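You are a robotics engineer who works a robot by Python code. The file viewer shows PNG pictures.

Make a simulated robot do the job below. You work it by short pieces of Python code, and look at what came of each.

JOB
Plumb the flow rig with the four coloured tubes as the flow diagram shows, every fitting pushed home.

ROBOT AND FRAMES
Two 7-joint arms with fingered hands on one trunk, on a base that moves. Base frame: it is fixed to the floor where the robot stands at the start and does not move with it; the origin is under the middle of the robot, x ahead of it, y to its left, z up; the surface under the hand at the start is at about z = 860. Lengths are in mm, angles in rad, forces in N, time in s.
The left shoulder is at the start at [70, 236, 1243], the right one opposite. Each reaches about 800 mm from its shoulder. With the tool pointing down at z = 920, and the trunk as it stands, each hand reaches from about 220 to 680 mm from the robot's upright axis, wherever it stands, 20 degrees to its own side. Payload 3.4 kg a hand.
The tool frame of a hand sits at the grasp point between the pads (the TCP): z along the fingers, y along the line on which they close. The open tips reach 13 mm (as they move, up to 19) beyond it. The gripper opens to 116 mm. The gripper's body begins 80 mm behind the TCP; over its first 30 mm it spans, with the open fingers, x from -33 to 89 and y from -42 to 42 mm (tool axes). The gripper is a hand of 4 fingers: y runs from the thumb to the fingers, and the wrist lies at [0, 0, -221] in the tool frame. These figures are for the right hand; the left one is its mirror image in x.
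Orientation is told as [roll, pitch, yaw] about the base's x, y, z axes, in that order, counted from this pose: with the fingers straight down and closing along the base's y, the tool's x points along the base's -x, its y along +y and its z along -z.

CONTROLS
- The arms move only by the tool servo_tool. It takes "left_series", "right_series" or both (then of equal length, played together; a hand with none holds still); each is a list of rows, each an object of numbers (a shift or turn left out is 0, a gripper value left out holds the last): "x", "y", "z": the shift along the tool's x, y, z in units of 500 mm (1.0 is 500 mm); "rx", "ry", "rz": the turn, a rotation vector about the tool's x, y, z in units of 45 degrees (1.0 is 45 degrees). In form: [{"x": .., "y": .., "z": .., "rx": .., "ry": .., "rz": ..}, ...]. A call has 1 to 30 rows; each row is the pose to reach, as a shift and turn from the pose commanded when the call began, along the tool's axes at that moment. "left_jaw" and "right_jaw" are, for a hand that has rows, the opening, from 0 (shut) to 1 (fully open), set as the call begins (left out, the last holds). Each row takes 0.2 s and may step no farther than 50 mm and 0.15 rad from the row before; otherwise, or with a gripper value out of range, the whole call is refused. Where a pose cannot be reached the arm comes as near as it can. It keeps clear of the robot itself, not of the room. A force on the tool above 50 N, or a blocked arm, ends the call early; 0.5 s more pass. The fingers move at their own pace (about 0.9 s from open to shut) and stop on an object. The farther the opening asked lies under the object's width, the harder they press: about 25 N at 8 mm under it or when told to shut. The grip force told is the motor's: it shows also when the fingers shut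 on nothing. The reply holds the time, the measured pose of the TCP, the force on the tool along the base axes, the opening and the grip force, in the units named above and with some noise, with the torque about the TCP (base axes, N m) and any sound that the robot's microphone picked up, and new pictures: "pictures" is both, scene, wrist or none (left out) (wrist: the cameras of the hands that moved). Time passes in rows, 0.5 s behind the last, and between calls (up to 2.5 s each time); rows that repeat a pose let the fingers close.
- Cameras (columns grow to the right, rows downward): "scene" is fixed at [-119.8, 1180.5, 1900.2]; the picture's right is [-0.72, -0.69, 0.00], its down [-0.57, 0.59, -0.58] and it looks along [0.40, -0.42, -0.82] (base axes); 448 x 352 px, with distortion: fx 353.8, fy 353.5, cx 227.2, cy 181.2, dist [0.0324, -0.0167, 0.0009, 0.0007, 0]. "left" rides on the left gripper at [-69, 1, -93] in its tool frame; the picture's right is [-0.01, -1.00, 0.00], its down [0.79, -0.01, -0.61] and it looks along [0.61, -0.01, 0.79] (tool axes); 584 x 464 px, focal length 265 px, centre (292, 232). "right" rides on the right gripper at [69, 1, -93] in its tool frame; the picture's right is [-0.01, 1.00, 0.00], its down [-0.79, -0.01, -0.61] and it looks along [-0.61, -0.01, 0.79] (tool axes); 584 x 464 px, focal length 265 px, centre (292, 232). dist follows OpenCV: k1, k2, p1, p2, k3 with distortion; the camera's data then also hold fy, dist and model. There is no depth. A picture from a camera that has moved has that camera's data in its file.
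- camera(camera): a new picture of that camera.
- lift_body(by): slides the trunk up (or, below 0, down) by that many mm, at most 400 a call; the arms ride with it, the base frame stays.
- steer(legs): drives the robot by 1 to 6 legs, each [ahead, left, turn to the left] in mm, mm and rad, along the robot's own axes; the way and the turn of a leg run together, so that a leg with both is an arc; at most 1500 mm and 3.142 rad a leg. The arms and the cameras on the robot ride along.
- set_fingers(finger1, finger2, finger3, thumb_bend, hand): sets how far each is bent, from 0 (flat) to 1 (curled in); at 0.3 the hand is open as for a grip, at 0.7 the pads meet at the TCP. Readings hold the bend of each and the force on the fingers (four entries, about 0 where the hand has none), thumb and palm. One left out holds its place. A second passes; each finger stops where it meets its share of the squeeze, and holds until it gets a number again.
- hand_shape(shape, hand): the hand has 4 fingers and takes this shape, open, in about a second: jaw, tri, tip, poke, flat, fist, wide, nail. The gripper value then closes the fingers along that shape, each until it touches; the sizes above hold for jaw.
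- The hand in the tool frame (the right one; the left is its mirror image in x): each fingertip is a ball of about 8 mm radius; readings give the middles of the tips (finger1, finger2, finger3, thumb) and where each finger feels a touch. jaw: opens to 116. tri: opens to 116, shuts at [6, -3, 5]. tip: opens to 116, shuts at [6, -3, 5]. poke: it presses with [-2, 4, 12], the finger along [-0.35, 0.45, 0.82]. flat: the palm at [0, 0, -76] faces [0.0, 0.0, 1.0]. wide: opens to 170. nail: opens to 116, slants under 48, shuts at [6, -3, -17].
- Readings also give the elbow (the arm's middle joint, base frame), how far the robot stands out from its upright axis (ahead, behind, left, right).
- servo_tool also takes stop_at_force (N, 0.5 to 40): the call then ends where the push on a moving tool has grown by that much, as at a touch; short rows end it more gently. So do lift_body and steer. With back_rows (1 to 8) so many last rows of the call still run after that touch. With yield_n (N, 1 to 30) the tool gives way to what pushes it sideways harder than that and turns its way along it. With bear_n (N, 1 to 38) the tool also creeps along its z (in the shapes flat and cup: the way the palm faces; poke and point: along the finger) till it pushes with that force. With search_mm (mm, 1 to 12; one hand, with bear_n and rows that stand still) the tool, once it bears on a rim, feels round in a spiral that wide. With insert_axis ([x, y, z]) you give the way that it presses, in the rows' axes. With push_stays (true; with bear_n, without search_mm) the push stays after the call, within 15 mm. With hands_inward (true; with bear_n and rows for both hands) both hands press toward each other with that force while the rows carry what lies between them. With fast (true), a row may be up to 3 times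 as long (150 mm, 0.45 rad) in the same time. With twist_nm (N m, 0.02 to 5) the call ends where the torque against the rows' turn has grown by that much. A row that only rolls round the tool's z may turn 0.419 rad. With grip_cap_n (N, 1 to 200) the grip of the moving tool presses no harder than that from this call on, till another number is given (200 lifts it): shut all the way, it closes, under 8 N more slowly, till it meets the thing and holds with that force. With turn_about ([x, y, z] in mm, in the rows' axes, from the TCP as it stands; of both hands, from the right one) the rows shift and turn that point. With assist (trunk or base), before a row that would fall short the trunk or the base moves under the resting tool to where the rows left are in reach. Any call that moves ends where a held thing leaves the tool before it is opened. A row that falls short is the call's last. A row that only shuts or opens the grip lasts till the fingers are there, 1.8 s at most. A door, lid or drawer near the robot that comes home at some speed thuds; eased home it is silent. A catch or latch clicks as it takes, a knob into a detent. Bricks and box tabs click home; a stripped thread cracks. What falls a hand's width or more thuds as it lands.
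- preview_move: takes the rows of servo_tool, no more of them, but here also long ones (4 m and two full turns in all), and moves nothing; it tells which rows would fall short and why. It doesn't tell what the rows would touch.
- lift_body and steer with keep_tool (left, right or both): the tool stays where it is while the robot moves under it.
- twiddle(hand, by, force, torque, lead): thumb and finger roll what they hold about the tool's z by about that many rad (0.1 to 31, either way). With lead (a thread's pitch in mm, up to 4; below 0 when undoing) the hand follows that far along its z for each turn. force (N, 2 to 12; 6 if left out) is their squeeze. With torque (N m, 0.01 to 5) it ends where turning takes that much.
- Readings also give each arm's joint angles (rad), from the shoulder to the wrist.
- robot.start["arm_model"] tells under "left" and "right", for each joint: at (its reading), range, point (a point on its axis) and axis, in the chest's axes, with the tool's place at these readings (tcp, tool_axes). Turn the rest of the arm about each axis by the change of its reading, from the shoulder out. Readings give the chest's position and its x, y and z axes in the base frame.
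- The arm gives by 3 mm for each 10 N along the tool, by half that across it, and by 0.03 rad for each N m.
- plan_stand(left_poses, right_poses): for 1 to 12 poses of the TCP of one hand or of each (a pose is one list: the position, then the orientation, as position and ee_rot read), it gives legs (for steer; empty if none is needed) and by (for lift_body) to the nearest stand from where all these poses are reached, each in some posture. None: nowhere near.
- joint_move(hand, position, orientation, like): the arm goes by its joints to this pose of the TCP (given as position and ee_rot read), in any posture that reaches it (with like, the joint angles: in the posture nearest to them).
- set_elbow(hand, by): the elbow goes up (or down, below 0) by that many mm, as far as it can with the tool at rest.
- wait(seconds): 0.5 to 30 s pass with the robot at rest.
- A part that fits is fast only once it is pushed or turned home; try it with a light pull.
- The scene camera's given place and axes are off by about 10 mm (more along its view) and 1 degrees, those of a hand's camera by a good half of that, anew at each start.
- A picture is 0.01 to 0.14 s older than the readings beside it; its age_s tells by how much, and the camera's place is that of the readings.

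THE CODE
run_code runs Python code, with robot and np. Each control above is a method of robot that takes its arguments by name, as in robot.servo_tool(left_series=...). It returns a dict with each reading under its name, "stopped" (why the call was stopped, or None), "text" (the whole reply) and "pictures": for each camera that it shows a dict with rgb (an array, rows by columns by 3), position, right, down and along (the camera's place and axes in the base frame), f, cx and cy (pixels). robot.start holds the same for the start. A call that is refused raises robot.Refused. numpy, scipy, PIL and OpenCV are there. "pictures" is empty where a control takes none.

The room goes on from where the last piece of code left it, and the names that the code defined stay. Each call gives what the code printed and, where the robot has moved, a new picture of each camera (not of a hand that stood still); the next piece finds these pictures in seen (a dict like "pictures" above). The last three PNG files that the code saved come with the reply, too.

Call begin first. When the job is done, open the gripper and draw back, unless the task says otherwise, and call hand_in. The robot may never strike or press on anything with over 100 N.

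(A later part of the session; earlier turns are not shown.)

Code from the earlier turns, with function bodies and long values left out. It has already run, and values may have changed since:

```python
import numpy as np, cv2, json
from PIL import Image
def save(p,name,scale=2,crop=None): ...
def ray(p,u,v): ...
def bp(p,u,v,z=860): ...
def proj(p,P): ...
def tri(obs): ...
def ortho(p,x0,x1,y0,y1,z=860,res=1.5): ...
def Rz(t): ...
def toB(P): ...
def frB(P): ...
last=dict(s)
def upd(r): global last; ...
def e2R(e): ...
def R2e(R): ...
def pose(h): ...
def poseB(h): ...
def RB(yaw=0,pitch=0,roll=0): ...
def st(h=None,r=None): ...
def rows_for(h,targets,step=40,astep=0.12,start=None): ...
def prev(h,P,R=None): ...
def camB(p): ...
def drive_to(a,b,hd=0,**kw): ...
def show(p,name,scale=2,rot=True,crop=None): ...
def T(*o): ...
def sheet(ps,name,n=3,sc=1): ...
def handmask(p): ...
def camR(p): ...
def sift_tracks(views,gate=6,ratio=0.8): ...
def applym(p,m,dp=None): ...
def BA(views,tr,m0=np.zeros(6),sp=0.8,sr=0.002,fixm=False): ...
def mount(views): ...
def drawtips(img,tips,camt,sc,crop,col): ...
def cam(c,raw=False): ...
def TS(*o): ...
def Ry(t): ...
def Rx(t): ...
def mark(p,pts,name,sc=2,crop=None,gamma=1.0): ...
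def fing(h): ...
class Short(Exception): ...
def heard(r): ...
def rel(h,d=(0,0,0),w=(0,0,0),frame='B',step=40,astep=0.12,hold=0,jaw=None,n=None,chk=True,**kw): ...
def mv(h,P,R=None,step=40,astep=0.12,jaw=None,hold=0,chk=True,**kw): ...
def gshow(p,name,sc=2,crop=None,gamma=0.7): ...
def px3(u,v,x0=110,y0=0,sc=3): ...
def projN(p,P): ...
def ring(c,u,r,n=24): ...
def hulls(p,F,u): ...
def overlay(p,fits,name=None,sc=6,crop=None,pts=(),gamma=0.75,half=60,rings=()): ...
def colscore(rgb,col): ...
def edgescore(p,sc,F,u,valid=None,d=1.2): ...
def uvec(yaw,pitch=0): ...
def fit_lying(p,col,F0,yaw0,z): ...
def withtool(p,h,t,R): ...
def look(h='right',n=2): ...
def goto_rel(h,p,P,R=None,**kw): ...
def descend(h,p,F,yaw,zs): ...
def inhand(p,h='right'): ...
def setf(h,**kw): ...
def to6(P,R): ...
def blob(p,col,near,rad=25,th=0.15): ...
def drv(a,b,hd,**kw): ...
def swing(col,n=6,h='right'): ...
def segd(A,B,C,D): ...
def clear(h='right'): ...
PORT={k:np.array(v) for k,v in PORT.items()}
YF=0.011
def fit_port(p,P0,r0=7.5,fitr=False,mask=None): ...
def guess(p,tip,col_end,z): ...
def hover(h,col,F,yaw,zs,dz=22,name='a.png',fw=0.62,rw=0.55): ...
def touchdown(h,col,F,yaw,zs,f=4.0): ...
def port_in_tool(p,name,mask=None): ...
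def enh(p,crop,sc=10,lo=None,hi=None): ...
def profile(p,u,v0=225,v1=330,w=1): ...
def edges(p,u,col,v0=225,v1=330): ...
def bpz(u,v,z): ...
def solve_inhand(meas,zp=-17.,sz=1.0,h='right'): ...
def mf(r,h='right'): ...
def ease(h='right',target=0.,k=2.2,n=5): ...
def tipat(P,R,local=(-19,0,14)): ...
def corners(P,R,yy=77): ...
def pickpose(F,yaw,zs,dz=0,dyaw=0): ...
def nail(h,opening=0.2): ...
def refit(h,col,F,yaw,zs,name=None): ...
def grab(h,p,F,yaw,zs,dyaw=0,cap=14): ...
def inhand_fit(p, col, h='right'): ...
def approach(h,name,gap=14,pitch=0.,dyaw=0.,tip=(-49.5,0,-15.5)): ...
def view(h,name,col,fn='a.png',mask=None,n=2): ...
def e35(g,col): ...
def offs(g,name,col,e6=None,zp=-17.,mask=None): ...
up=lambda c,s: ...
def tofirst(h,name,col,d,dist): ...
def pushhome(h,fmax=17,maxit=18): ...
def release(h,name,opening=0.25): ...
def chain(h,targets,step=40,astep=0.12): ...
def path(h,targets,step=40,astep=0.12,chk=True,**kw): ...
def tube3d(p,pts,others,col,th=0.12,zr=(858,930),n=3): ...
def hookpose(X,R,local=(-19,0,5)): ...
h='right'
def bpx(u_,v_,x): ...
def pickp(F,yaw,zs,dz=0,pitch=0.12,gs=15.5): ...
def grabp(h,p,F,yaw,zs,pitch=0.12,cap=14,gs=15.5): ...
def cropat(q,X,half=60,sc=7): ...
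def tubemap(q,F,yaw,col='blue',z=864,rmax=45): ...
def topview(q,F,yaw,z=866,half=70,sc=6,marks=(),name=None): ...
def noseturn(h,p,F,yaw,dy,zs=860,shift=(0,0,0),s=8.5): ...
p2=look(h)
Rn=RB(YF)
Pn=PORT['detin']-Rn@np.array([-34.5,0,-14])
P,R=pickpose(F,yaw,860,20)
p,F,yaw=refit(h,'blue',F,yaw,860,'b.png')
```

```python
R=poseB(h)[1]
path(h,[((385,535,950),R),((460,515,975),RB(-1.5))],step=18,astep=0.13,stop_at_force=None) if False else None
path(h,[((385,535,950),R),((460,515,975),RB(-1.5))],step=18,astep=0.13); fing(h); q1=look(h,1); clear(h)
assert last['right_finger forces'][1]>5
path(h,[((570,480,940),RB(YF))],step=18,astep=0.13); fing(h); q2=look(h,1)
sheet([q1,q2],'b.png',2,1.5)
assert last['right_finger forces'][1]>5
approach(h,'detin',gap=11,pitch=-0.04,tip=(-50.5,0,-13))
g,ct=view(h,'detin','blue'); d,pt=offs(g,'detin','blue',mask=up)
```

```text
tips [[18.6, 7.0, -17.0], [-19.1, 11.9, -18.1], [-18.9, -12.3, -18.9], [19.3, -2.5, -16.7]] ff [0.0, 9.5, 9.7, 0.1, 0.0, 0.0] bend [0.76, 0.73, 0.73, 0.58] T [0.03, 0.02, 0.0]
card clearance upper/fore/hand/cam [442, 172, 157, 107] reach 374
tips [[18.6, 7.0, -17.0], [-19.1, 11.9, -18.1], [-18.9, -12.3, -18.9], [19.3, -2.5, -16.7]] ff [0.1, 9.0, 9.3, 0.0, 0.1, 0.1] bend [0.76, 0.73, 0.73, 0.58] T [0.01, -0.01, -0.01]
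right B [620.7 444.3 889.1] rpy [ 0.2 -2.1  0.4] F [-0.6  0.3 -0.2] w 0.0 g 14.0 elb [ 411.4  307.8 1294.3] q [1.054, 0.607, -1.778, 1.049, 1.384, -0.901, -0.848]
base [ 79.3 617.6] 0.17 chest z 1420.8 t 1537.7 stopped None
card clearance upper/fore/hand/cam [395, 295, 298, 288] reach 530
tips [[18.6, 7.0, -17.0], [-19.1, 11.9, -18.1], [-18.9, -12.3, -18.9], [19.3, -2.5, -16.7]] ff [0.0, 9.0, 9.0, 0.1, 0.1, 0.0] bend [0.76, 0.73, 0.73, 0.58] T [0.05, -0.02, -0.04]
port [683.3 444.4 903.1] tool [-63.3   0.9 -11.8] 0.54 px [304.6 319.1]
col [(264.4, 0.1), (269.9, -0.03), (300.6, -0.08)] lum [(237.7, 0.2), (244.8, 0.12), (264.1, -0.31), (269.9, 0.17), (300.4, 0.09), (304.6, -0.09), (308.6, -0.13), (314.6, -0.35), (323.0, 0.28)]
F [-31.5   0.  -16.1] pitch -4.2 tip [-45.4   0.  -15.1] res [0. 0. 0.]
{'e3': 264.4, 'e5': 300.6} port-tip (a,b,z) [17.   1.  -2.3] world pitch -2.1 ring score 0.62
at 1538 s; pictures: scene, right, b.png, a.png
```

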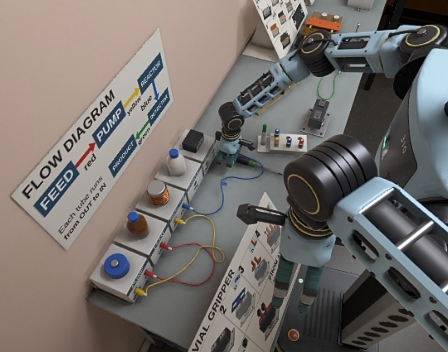

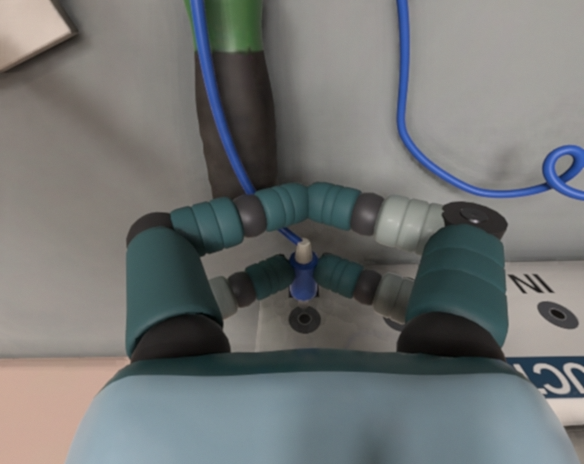

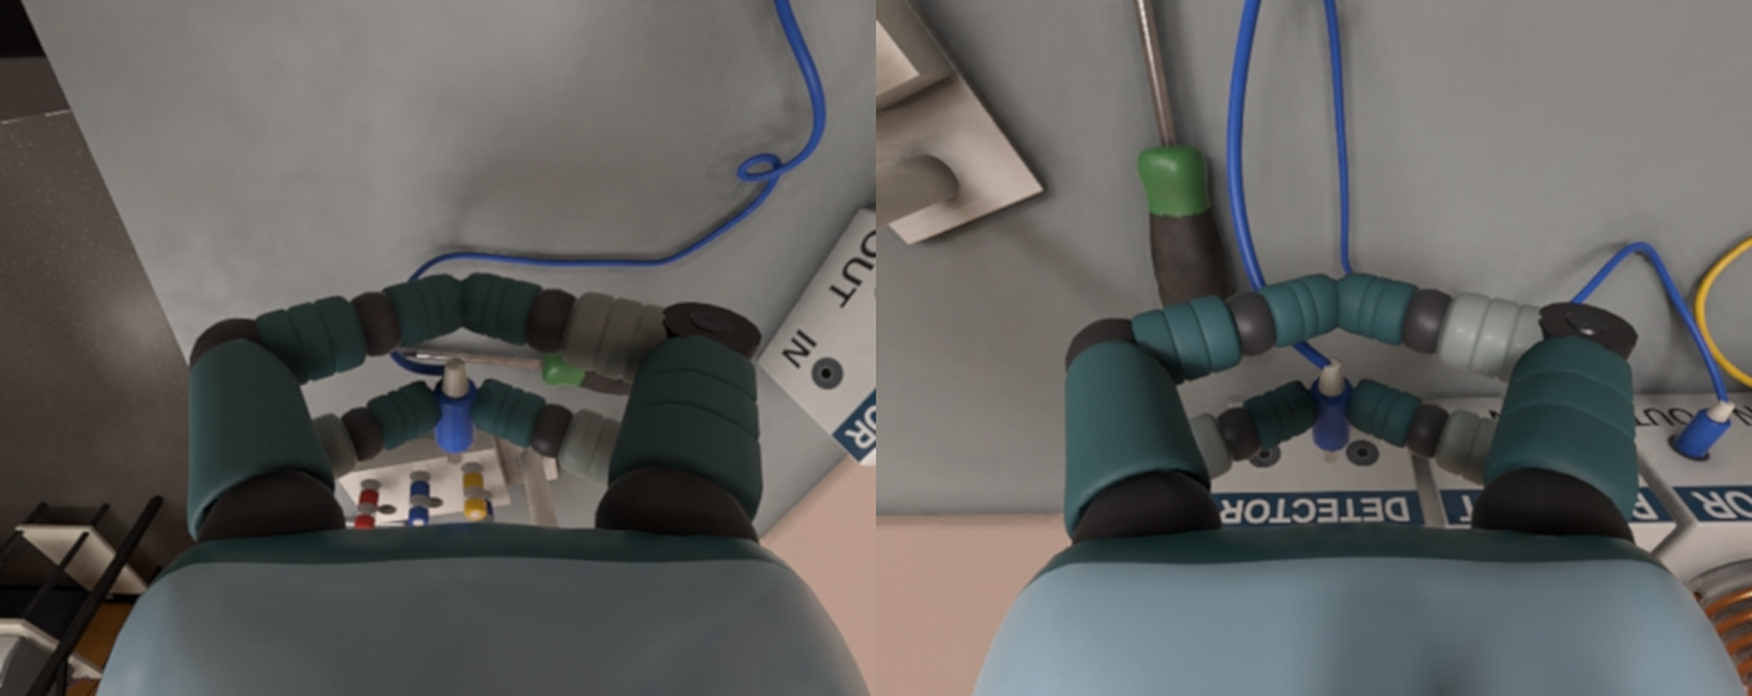

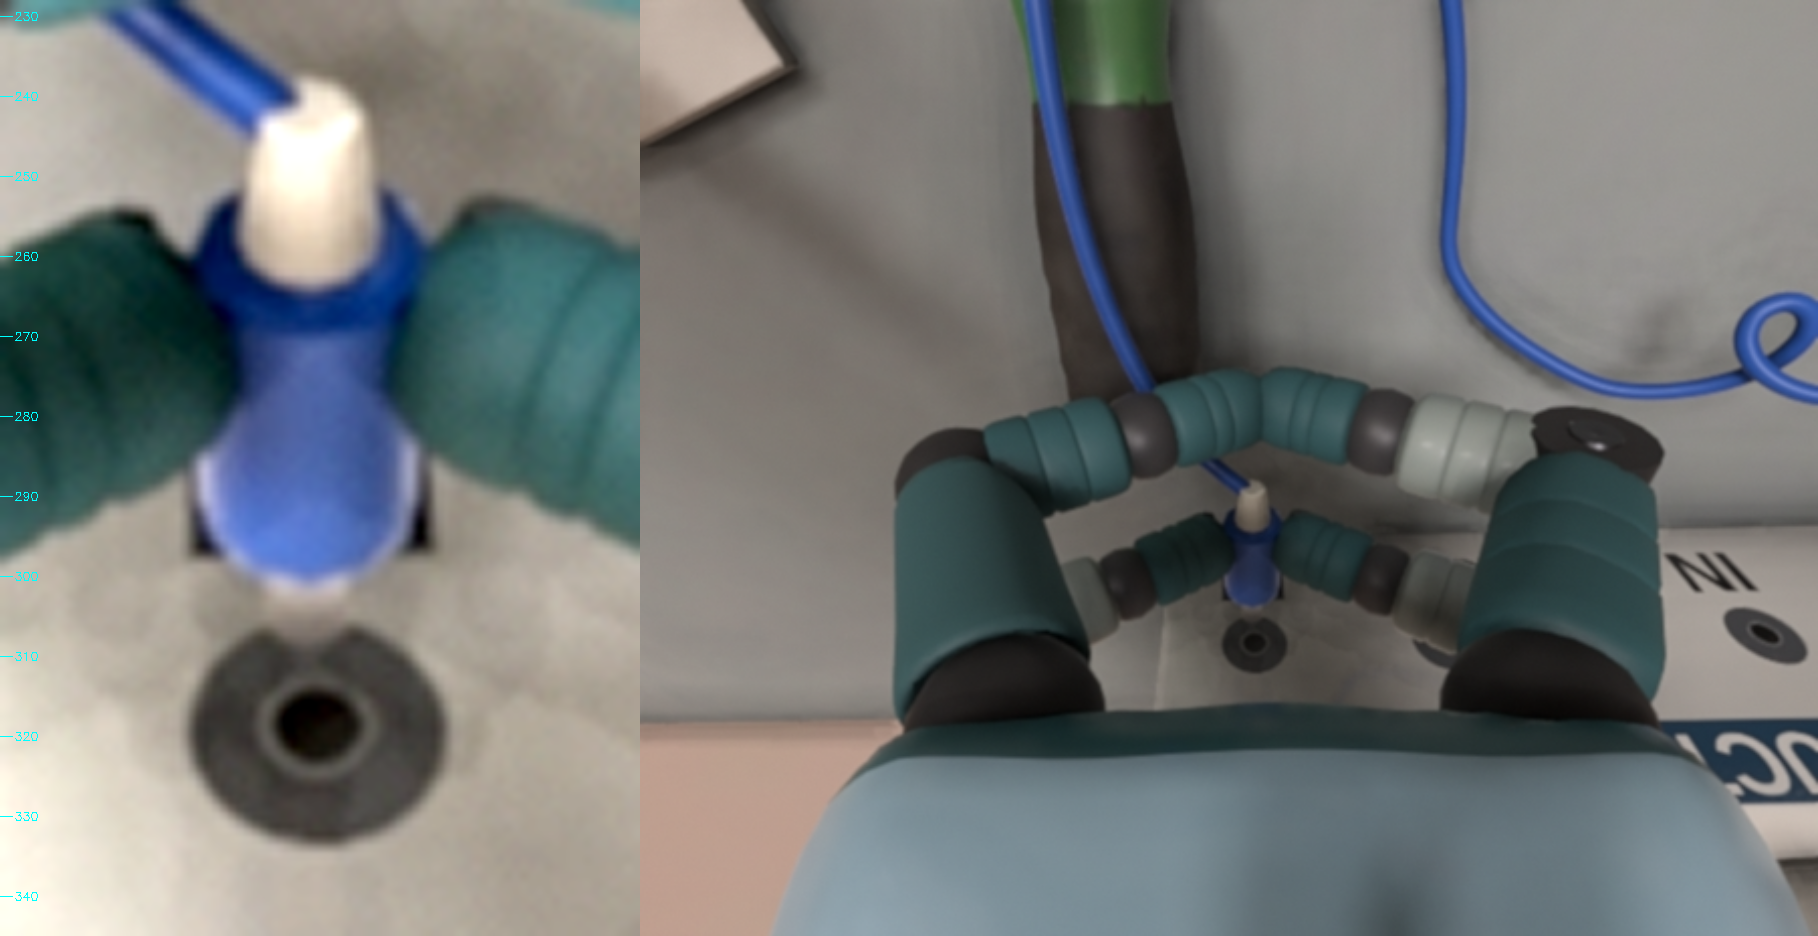

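```python
g=tofirst(h,'detin','blue',(0,0.7,0.9),16); fing(h)
```

```text
STOPPED stopped in row 13 (right hand): the force on the tool changed by as much as was asked; the commanded pose now lies on the row's line, as far along as the tool got
right B [637.2 444.  891. ] rpy [-0.1 -2.1  0.6] F [-1.6  0.6 -0.4] w 0.0 g 14.3 elb [ 412.7  323.3 1291.8] q [1.049, 0.555, -1.751, 0.942, 1.419, -0.915, -0.923]
base [ 79.2 617.7] 0.17 chest z 1420.8 t 1542.4 stopped stopped in row 13 (right hand): the force on the tool changed by as much as was asked; the commanded pose now lies on the row's line, as far along as the tool got
advance [15.9 -0.1  1.8]
F [-31.4   0.  -16.1] pitch -4.0 tip [-45.4   0.  -15.1] res [ 0. -0.  0.]
{'e3': 264.3, 'e5': 300.6} port-tip (a,b,z) [ 1.1  0.5 -3.5] world pitch -1.8 ring score 0.5
tips [[18.6, 7.0, -17.0], [-19.1, 11.9, -18.1], [-18.9, -12.3, -18.9], [19.3, -2.5, -16.7]] ff [0.0, 9.2, 8.9, 0.1, 0.0, 0.1] bend [0.76, 0.73, 0.73, 0.58] T [-0.02, -0.0, 0.03]
at 1542 s; pictures: scene, right, a.png
```

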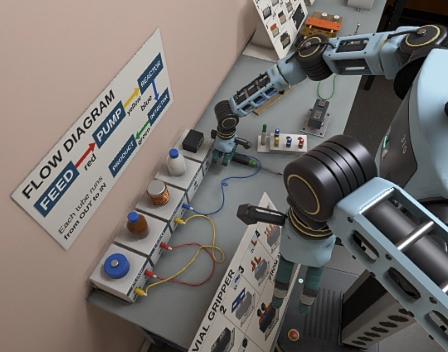

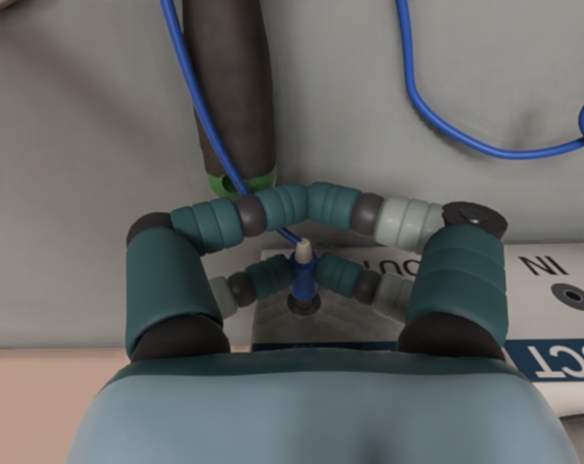

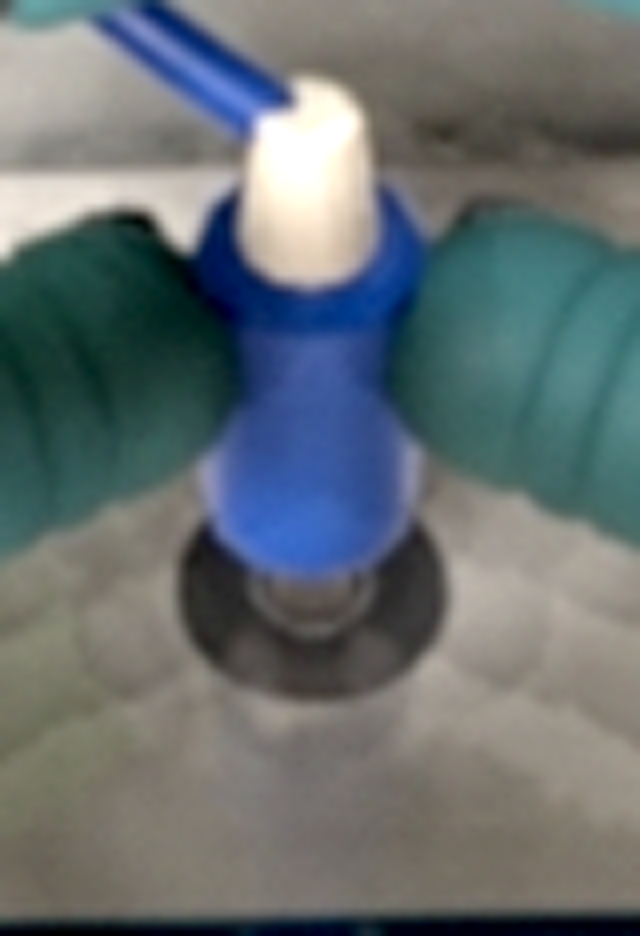

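```python
ok=pushhome(h); print(ok)
if ok:
    gd=release(h,'detin',opening=0.2)
    mv(h,(590,500,1000),RB(0),step=15); mv(h,(545,560,1090),RB(0),step=15,hold=1,jaw=1.0); clear(h)
    p2=look(h); gshow(p2,'b.png',2.5)
else:
    g=look(h); Image.fromarray(enh(g,(265,228,345,345),8)).save('a.png')
```

```text
0 [0.3 0.6 0.5] [-3.1  0.3  0.1] [9.4, 8.9]
1 [ 2.5 -1.1 -1.4] [-4.4  0.4  0.2] [9.5, 9.0]
2 [ 4.9 -0.2 -0.4] [-4.7  0.4  0.3] [15.8, 15.3]
3 [4.1 0.7 0.8] [-6.6 -0.1 -0.2] [15.4, 15.0]
4 [ 6.4  0.  -0.6] [-8.4  0.4  0.3] [16.0, 15.2]
5 [ 6.8 -0.  -0.3] [-9.9  0.3 -0.1] [15.5, 14.9]
6 [ 7.9 -0.1  0. ] [-12.4   0.6   0.5] [15.6, 14.8]
7 [8.9 0.  0.4] [-14.1  -0.1  -0.4] [15.1, 14.7]
8 [ 8.7 -0.3  0.2] [-14.3  -0.1   0.1] [15.0, 14.8]
>> heard: snap
9 [11.9 -0.1  0. ] [-10.2   0.4   0.8] [15.8, 15.4]
10 [12.2  0.  -0.1] [-12.4  -0.3   1.2] [15.2, 15.1]
11 [14.6  1.2 -0.4] [-13.7   0.1   1.9] [13.5, 13.5]
12 [14.9  1.2 -0.5] [-13.4  -0.6   3.9] [16.8, 16.9]
13 [17.8 -0.3  0.9] [-17.   -0.3   4.5] [18.5, 18.9]
True
  ease [655.  443.7 892. ] [-9.8 -0.1  2.2]
  ease [654.6 443.6 892. ] [-0.6 -0.   3.6]
  ease [654.5 443.5 891.9] [1.7 0.7 3.4]
  ease [653.4 445.1 891.4] [4.5 0.7 0.8]
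  ease [653.4 444.9 891.4] [2.5 1.1 2.4]
  ease [653.4 444.8 891.3] [3.8 1.6 2.9]
  ease [653.4 444.8 891.2] [-1.7  0.7  3.9]
  ease [653.4 444.9 891.1] [-5.5 -0.1  4.2]
  ease [653.4 445.1 891.2] [-4.6 -0.9  2.8]
right B [647.  444.4 914.2] rpy [ 0.1 -2.2  0.5] F [0.  0.4 0. ] w 23.4 g 0.0 elb [ 417.3  307.9 1303.7] q [1.082, 0.592, -1.716, 1.0, 1.4, -0.974, -0.909]
base [ 79.3 617.6] 0.17 chest z 1420.8 t 1574.6 stopped None
card clearance upper/fore/hand/cam [437, 248, 165, 133] reach 407
at 1579 s; pictures: scene, right, a.png, b.png
```

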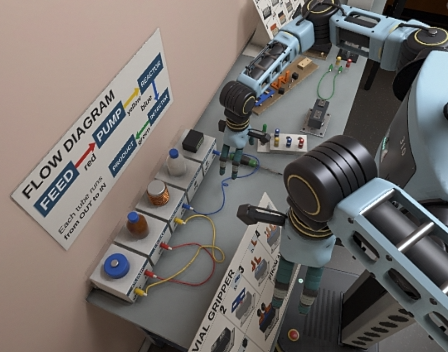

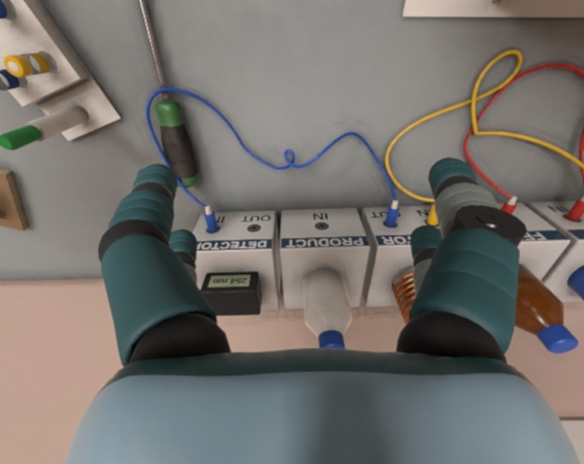

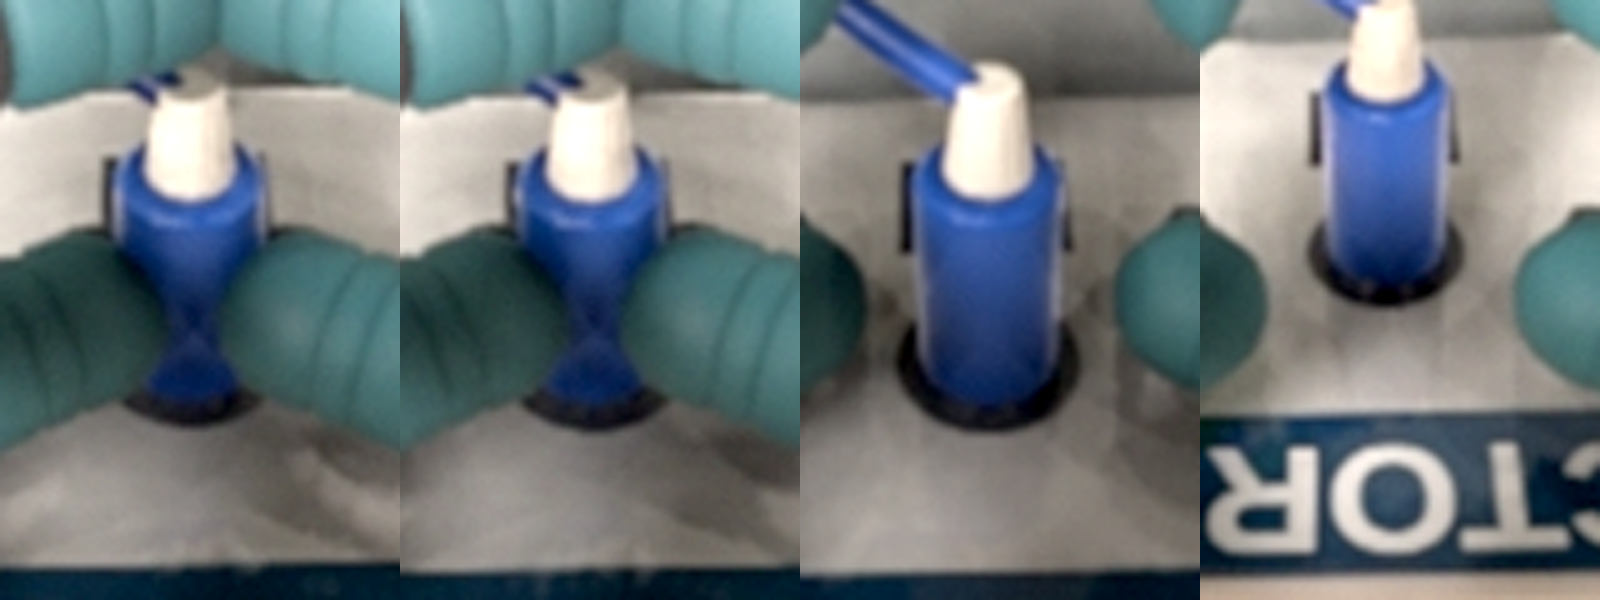

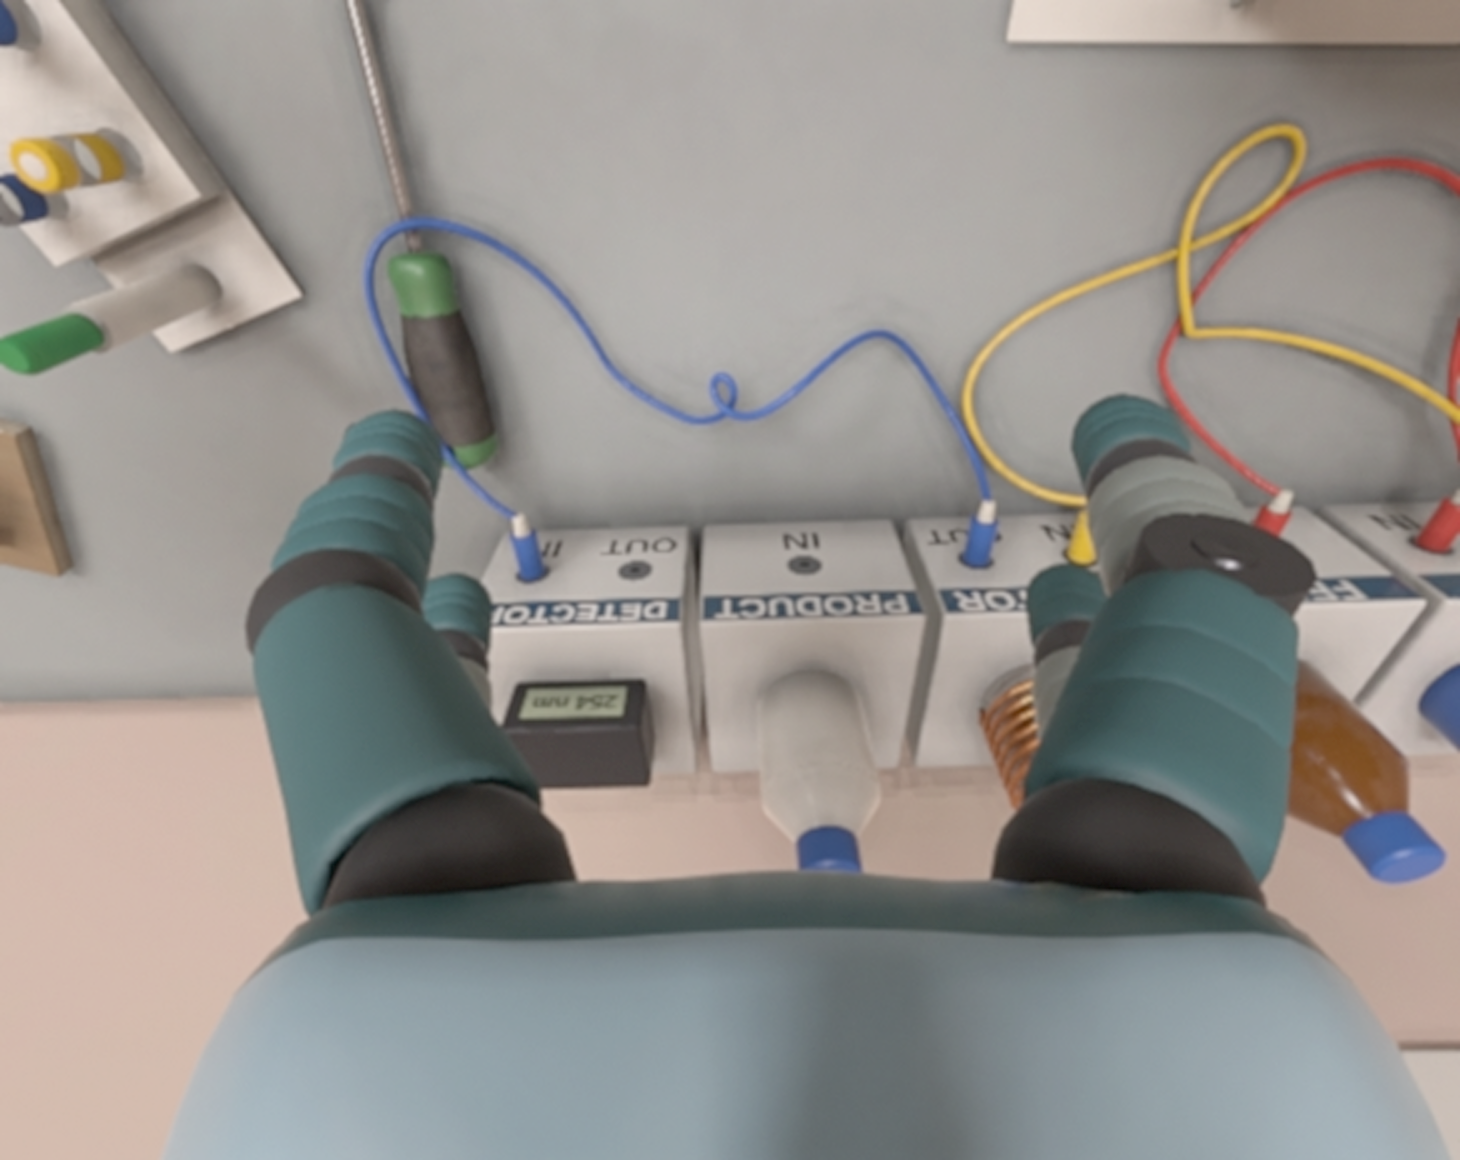

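```python
mv(h,(500,480,1260),RB(-0.5),step=25)
drv(-30,560,0.0,stop_at_force=15)
drv(-20,20,0.0,stop_at_force=15); st()
mv(h,(385,-170,1100),RB(np.radians(-90)),step=25,hold=1)
p2=look(h); gshow(p2,'a.png',2.5)
```

```text
base [-33.6 563.2] -0.1 None
base [-29.7  30.3] -1.0 None
left B [ 245.8  284.3 1391.8] rpy [ 0.1  0.2 -0.8] F [0.  0.1 0.8] w 115.9 g 0.2 elb [   3.3  473.5 1588.6] q [0.403, 2.251, 0.258, 2.337, -0.632, 1.574, -0.857]
right B [ 366.2 -192.7 1260.5] rpy [ -0.   -0.3 -38.8] F [-0.3  0.1  0.7] w 115.2 g 0.0 elb [ 188.4 -437.9 1434.9] q [1.695, 1.084, -1.477, 2.14, 1.726, -1.712, 0.162]
base [-29.7  30.3] -0.017 chest z 1414.3 t 1596.9 stopped None
at 1599 s; pictures: scene, right, left, a.png
```

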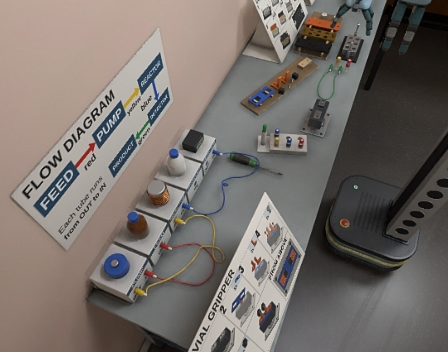

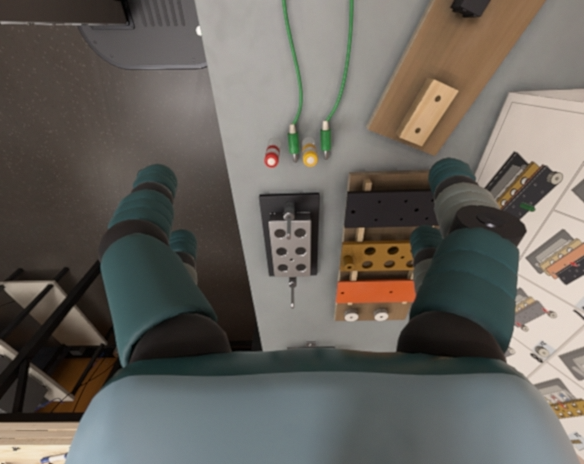

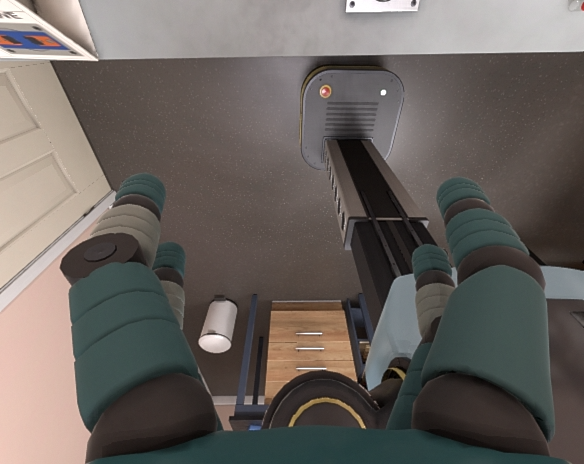

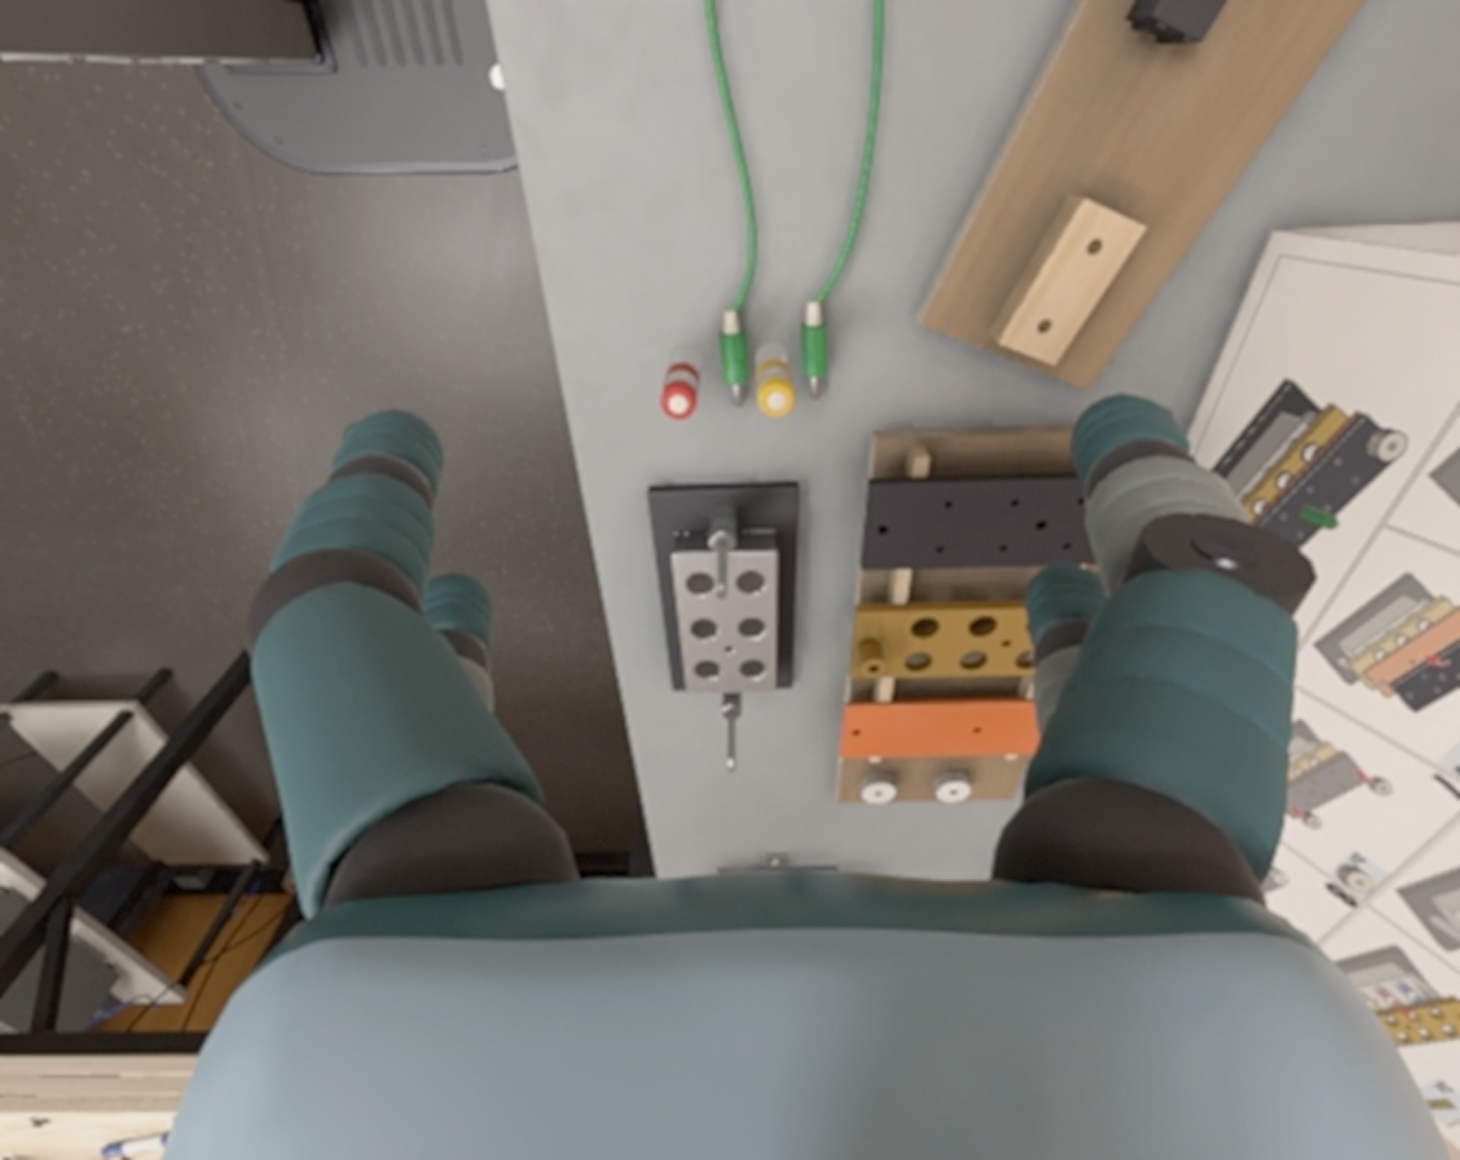

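```python
R=RB(np.radians(-90))
mv(h,(392,-200,985),R,step=15,hold=2,stop_at_force=5); pa=look(h,3)
mv(h,(392,-30,1040),R,step=20,hold=2,stop_at_force=5); pb=look(h,3); st(h)
gshow(pa,'a.png',5,(170,30,430,260)); gshow(pb,'b.png',2.5)
```

```text
right B [ 394.4  -28.3 1042.9] rpy [  0.1   0.1 -89.8] F [-0.6  0.3 -0.6] w 115.2 g 0.0 elb [ 286.3 -307.1 1338.1] q [1.274, 0.456, -1.7, 1.716, 1.26, -1.358, 1.297]
base [-29.7  30.4] -0.017 chest z 1416.3 t 1612.9 stopped None
at 1613 s; pictures: scene, right, a.png, b.png
```

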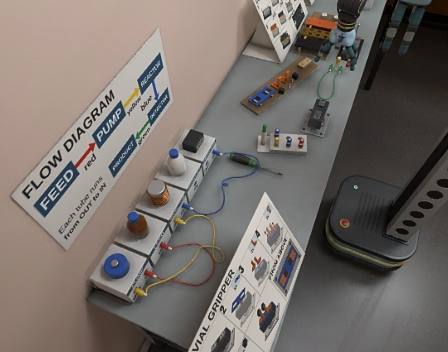

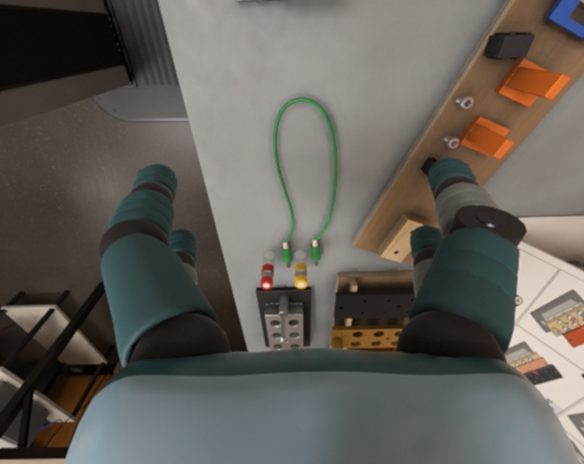

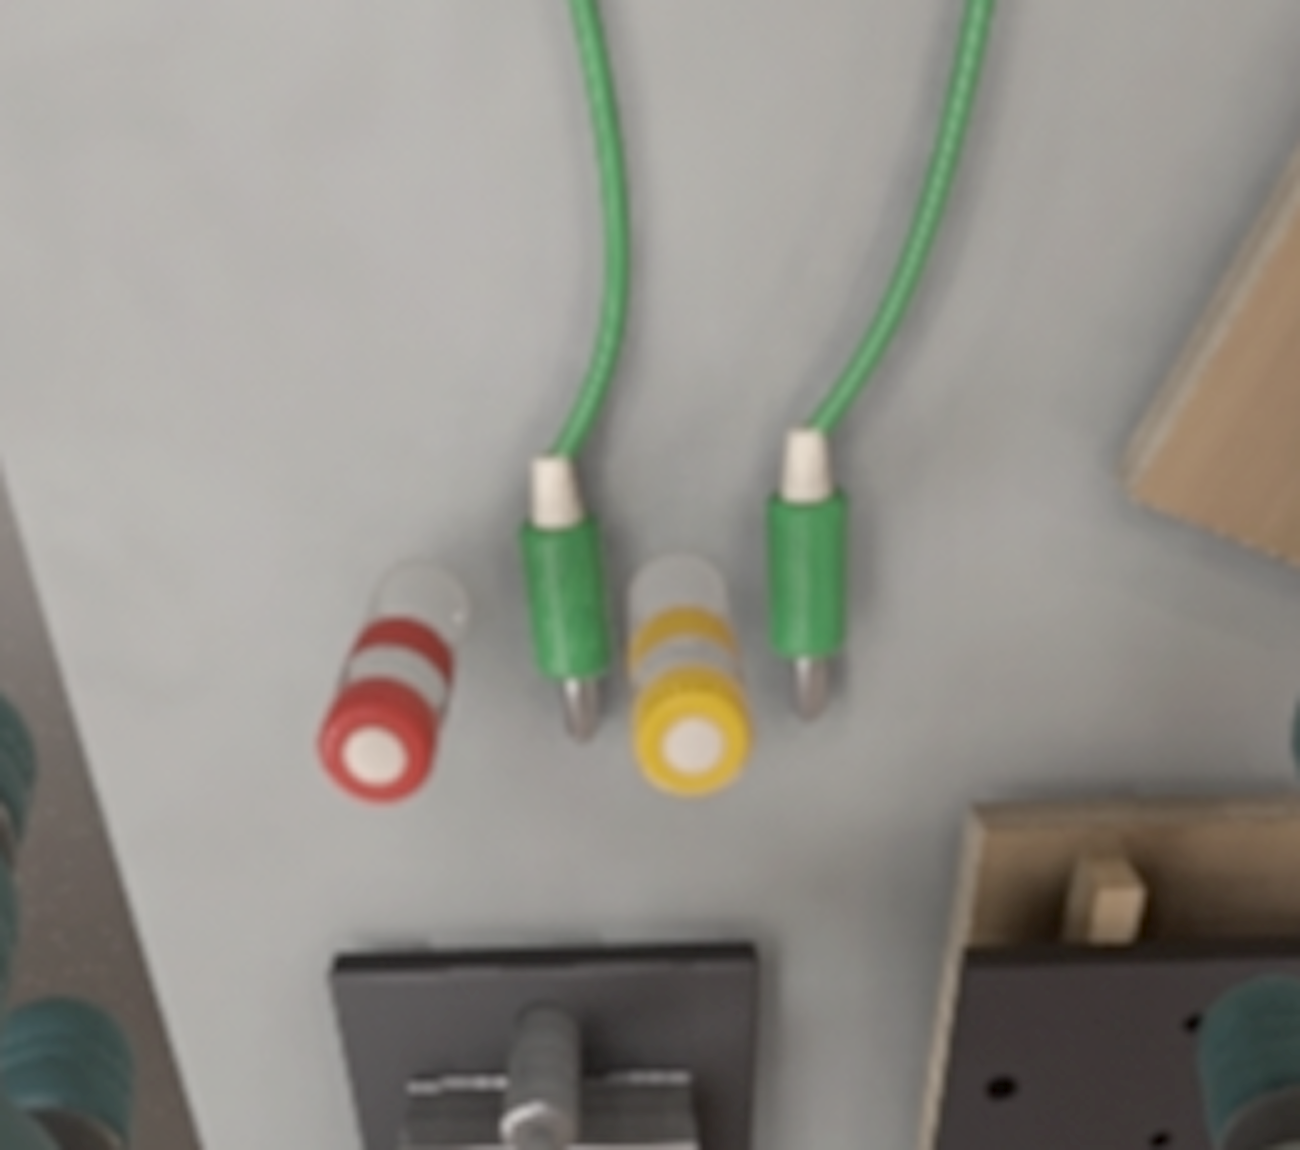

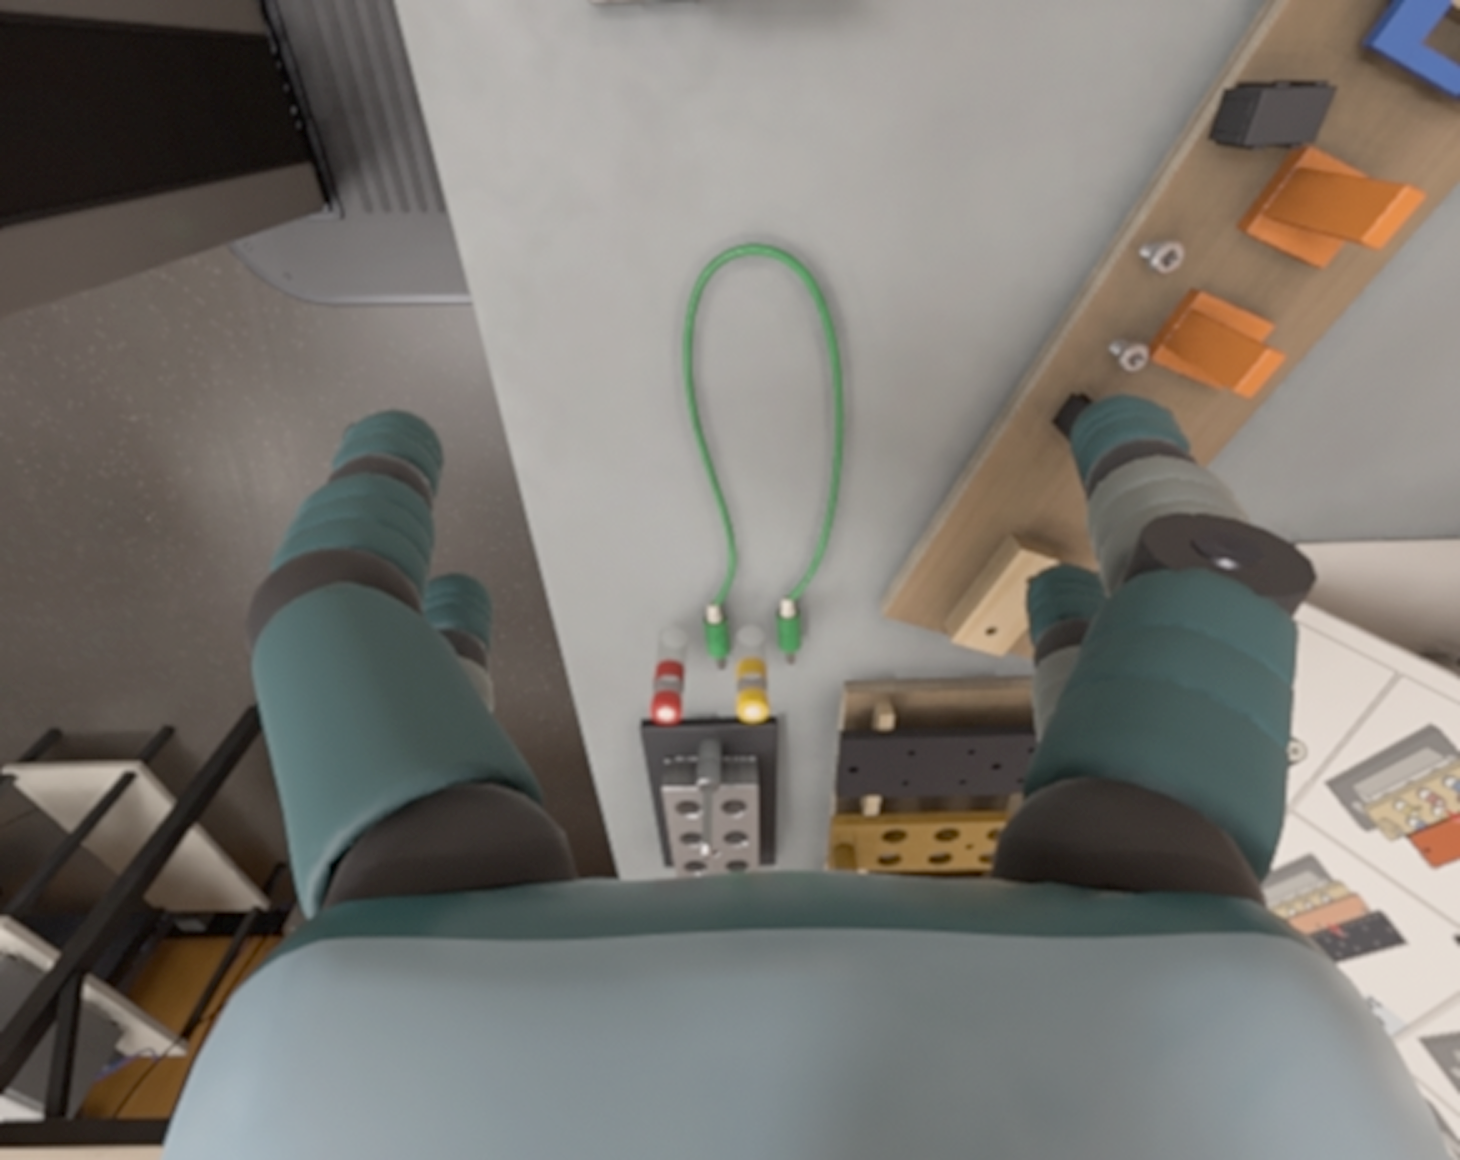

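```python
A=lambda x,y:(170+x/5,30+y/5); Bq=lambda x,y:(x/2.5,y/2.5)
FA,yA=guess(pa,A(582,738),A(550,456),867); FA,yA=fit_lying(pa,'green',FA,yA,867)
FB,yB=guess(pa,A(809,718),A(806,430),867); FB,yB=fit_lying(pa,'green',FB,yB,867)
print(FA,np.degrees(yA),FB,np.degrees(yB))
print('vial tops',tri([(pa,*A(374,754)),(pb,*Bq(666,713)),(p2,*Bq(679,403))]),tri([(pa,*A(693,745)),(pb,*Bq(755,711)),(p2,*Bq(777,400))]))
print('vial bases',bp(pa,*A(422,602),860),bp(pa,*A(679,598),860))
for px in [(720,600),(734,555),(712,480),(688,370),(700,285),(752,247),(810,280),(840,400),(828,535),(795,597)]: print(px,bp(pb,*Bq(*px),862.5))
print('fixture front',bp(pb,*Bq(595,2),865),bp(pb,*Bq(700,1),865),'board',bp(pb,*Bq(886,612),866),bp(pb,*Bq(1100,270),866),bp(pb,*Bq(1280,0),866),'edge',bp(pb,*Bq(480,340),860))
VR0=tri([(pa,*A(374,754)),(pb,*Bq(666,713)),(p2,*Bq(679,403))])[0]; VY0=tri([(pa,*A(693,745)),(pb,*Bq(755,711)),(p2,*Bq(777,400))])[0]
```

```text
[ 378.6 -222.6  867. ] -85.93182541479538 [ 419.4 -219.4  867. ] -84.9509949463481
vial tops (array([ 351.8, -213.1,  919.7]), [0.2, 0.1, 0.2]) (array([ 396.6, -212.6,  919.8]), [0.2, 0.5, 0.5])
vial bases [ 352. -213.  860.] [ 397.2 -213.2  860. ]
(720, 600) [ 379.7 -186.1  862.5]
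(734, 555) [ 387.9 -156.   862.5]
(712, 480) [ 378.  -111.4  862.5]
(688, 370) [369.5 -57.3 862.5]
(700, 285) [376.4 -22.7 862.5]
(752, 247) [397.4  -9.2 862.5]
(810, 280) [420.7 -21.8 862.5]
(840, 400) [436.8 -72.4 862.5]
(828, 535) [ 436.4 -144.6  862.5]
(795, 597) [ 421.  -185.   862.5]
fixture front [346.8  64.1 865. ] [380.6  63.6 865. ] board [ 471.5 -194.   866. ] [534.6 -19.7 866. ] [567.1  60.1 866. ] edge [281.4 -43.3 860. ]
at 1613 s; pictures: none, as the robot has not moved
```

```python
mv(h,(380,-120,1200),RB(np.radians(-30)),step=25,jaw=0.0,grip_cap_n=5)
drv(-10,380,0.0,stop_at_force=15); drv(60,400,0.25,stop_at_force=15); st()
R=RB(np.radians(-85),pitch=0.15); R2=RB(np.radians(-60),pitch=0.0)
chain(h,[((430,-100,1000),R),((430,-100,860),R)],step=50,astep=0.15)
mv(h,(430,-80,1100),R,step=30); st(h)
chain(h,[((430,-70,1410),R2),((520,230,1410),R2),((470,550,1410),R2)],step=40)
s=cam('scene'); gshow(s,'a.png',3)
```

```text
base [ -8.6 382.8] 0.5 None
base [ 63.4 399.8] 13.6 None
left B [ 258.4  714.3 1390.9] rpy [ 0.1  0.1 13.8] F [-0.9 -0.1 -0.9] w 115.9 g 0.1 elb [ -20.8  836.8 1593.2] q [0.405, 2.248, 0.255, 2.344, -0.637, 1.571, -0.855]
right B [ 489.4  355.7 1198.2] rpy [  0.1  -0.1 -15.8] F [-0.2  0.2  0.2] w 0.1 g 5.0 elb [ 424.1   55.8 1416.1] q [1.56, 0.841, -1.546, 2.065, 1.569, -1.587, 0.171]
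base [ 63.4 399.8] 0.238 chest z 1416.2 t 1627.5 stopped None
14 every row is in reach
right B [ 429.8  -80.  1098.1] rpy [  0.1   8.6 -84.9] F [-0.7  0.2  0. ] w 0.1 g 4.8 elb [ 148.6  -86.8 1430.5] q [1.401, 2.044, -1.787, 1.822, 1.712, -1.21, -0.129]
base [ 63.4 399.8] 0.238 chest z 1417.8 t 1632.0 stopped None
25 right hand would fall short: row 21, 22, 23, 24, 25 (row 21: joint 2 at its end (1 is at the shoulder); short by 15.0 mm and 0.0 rad; another posture of the arm reaches the last pose; with assist the robot looks for a place from which the rows are in reach)
at 1632 s; pictures: scene, right, left, a.png
```

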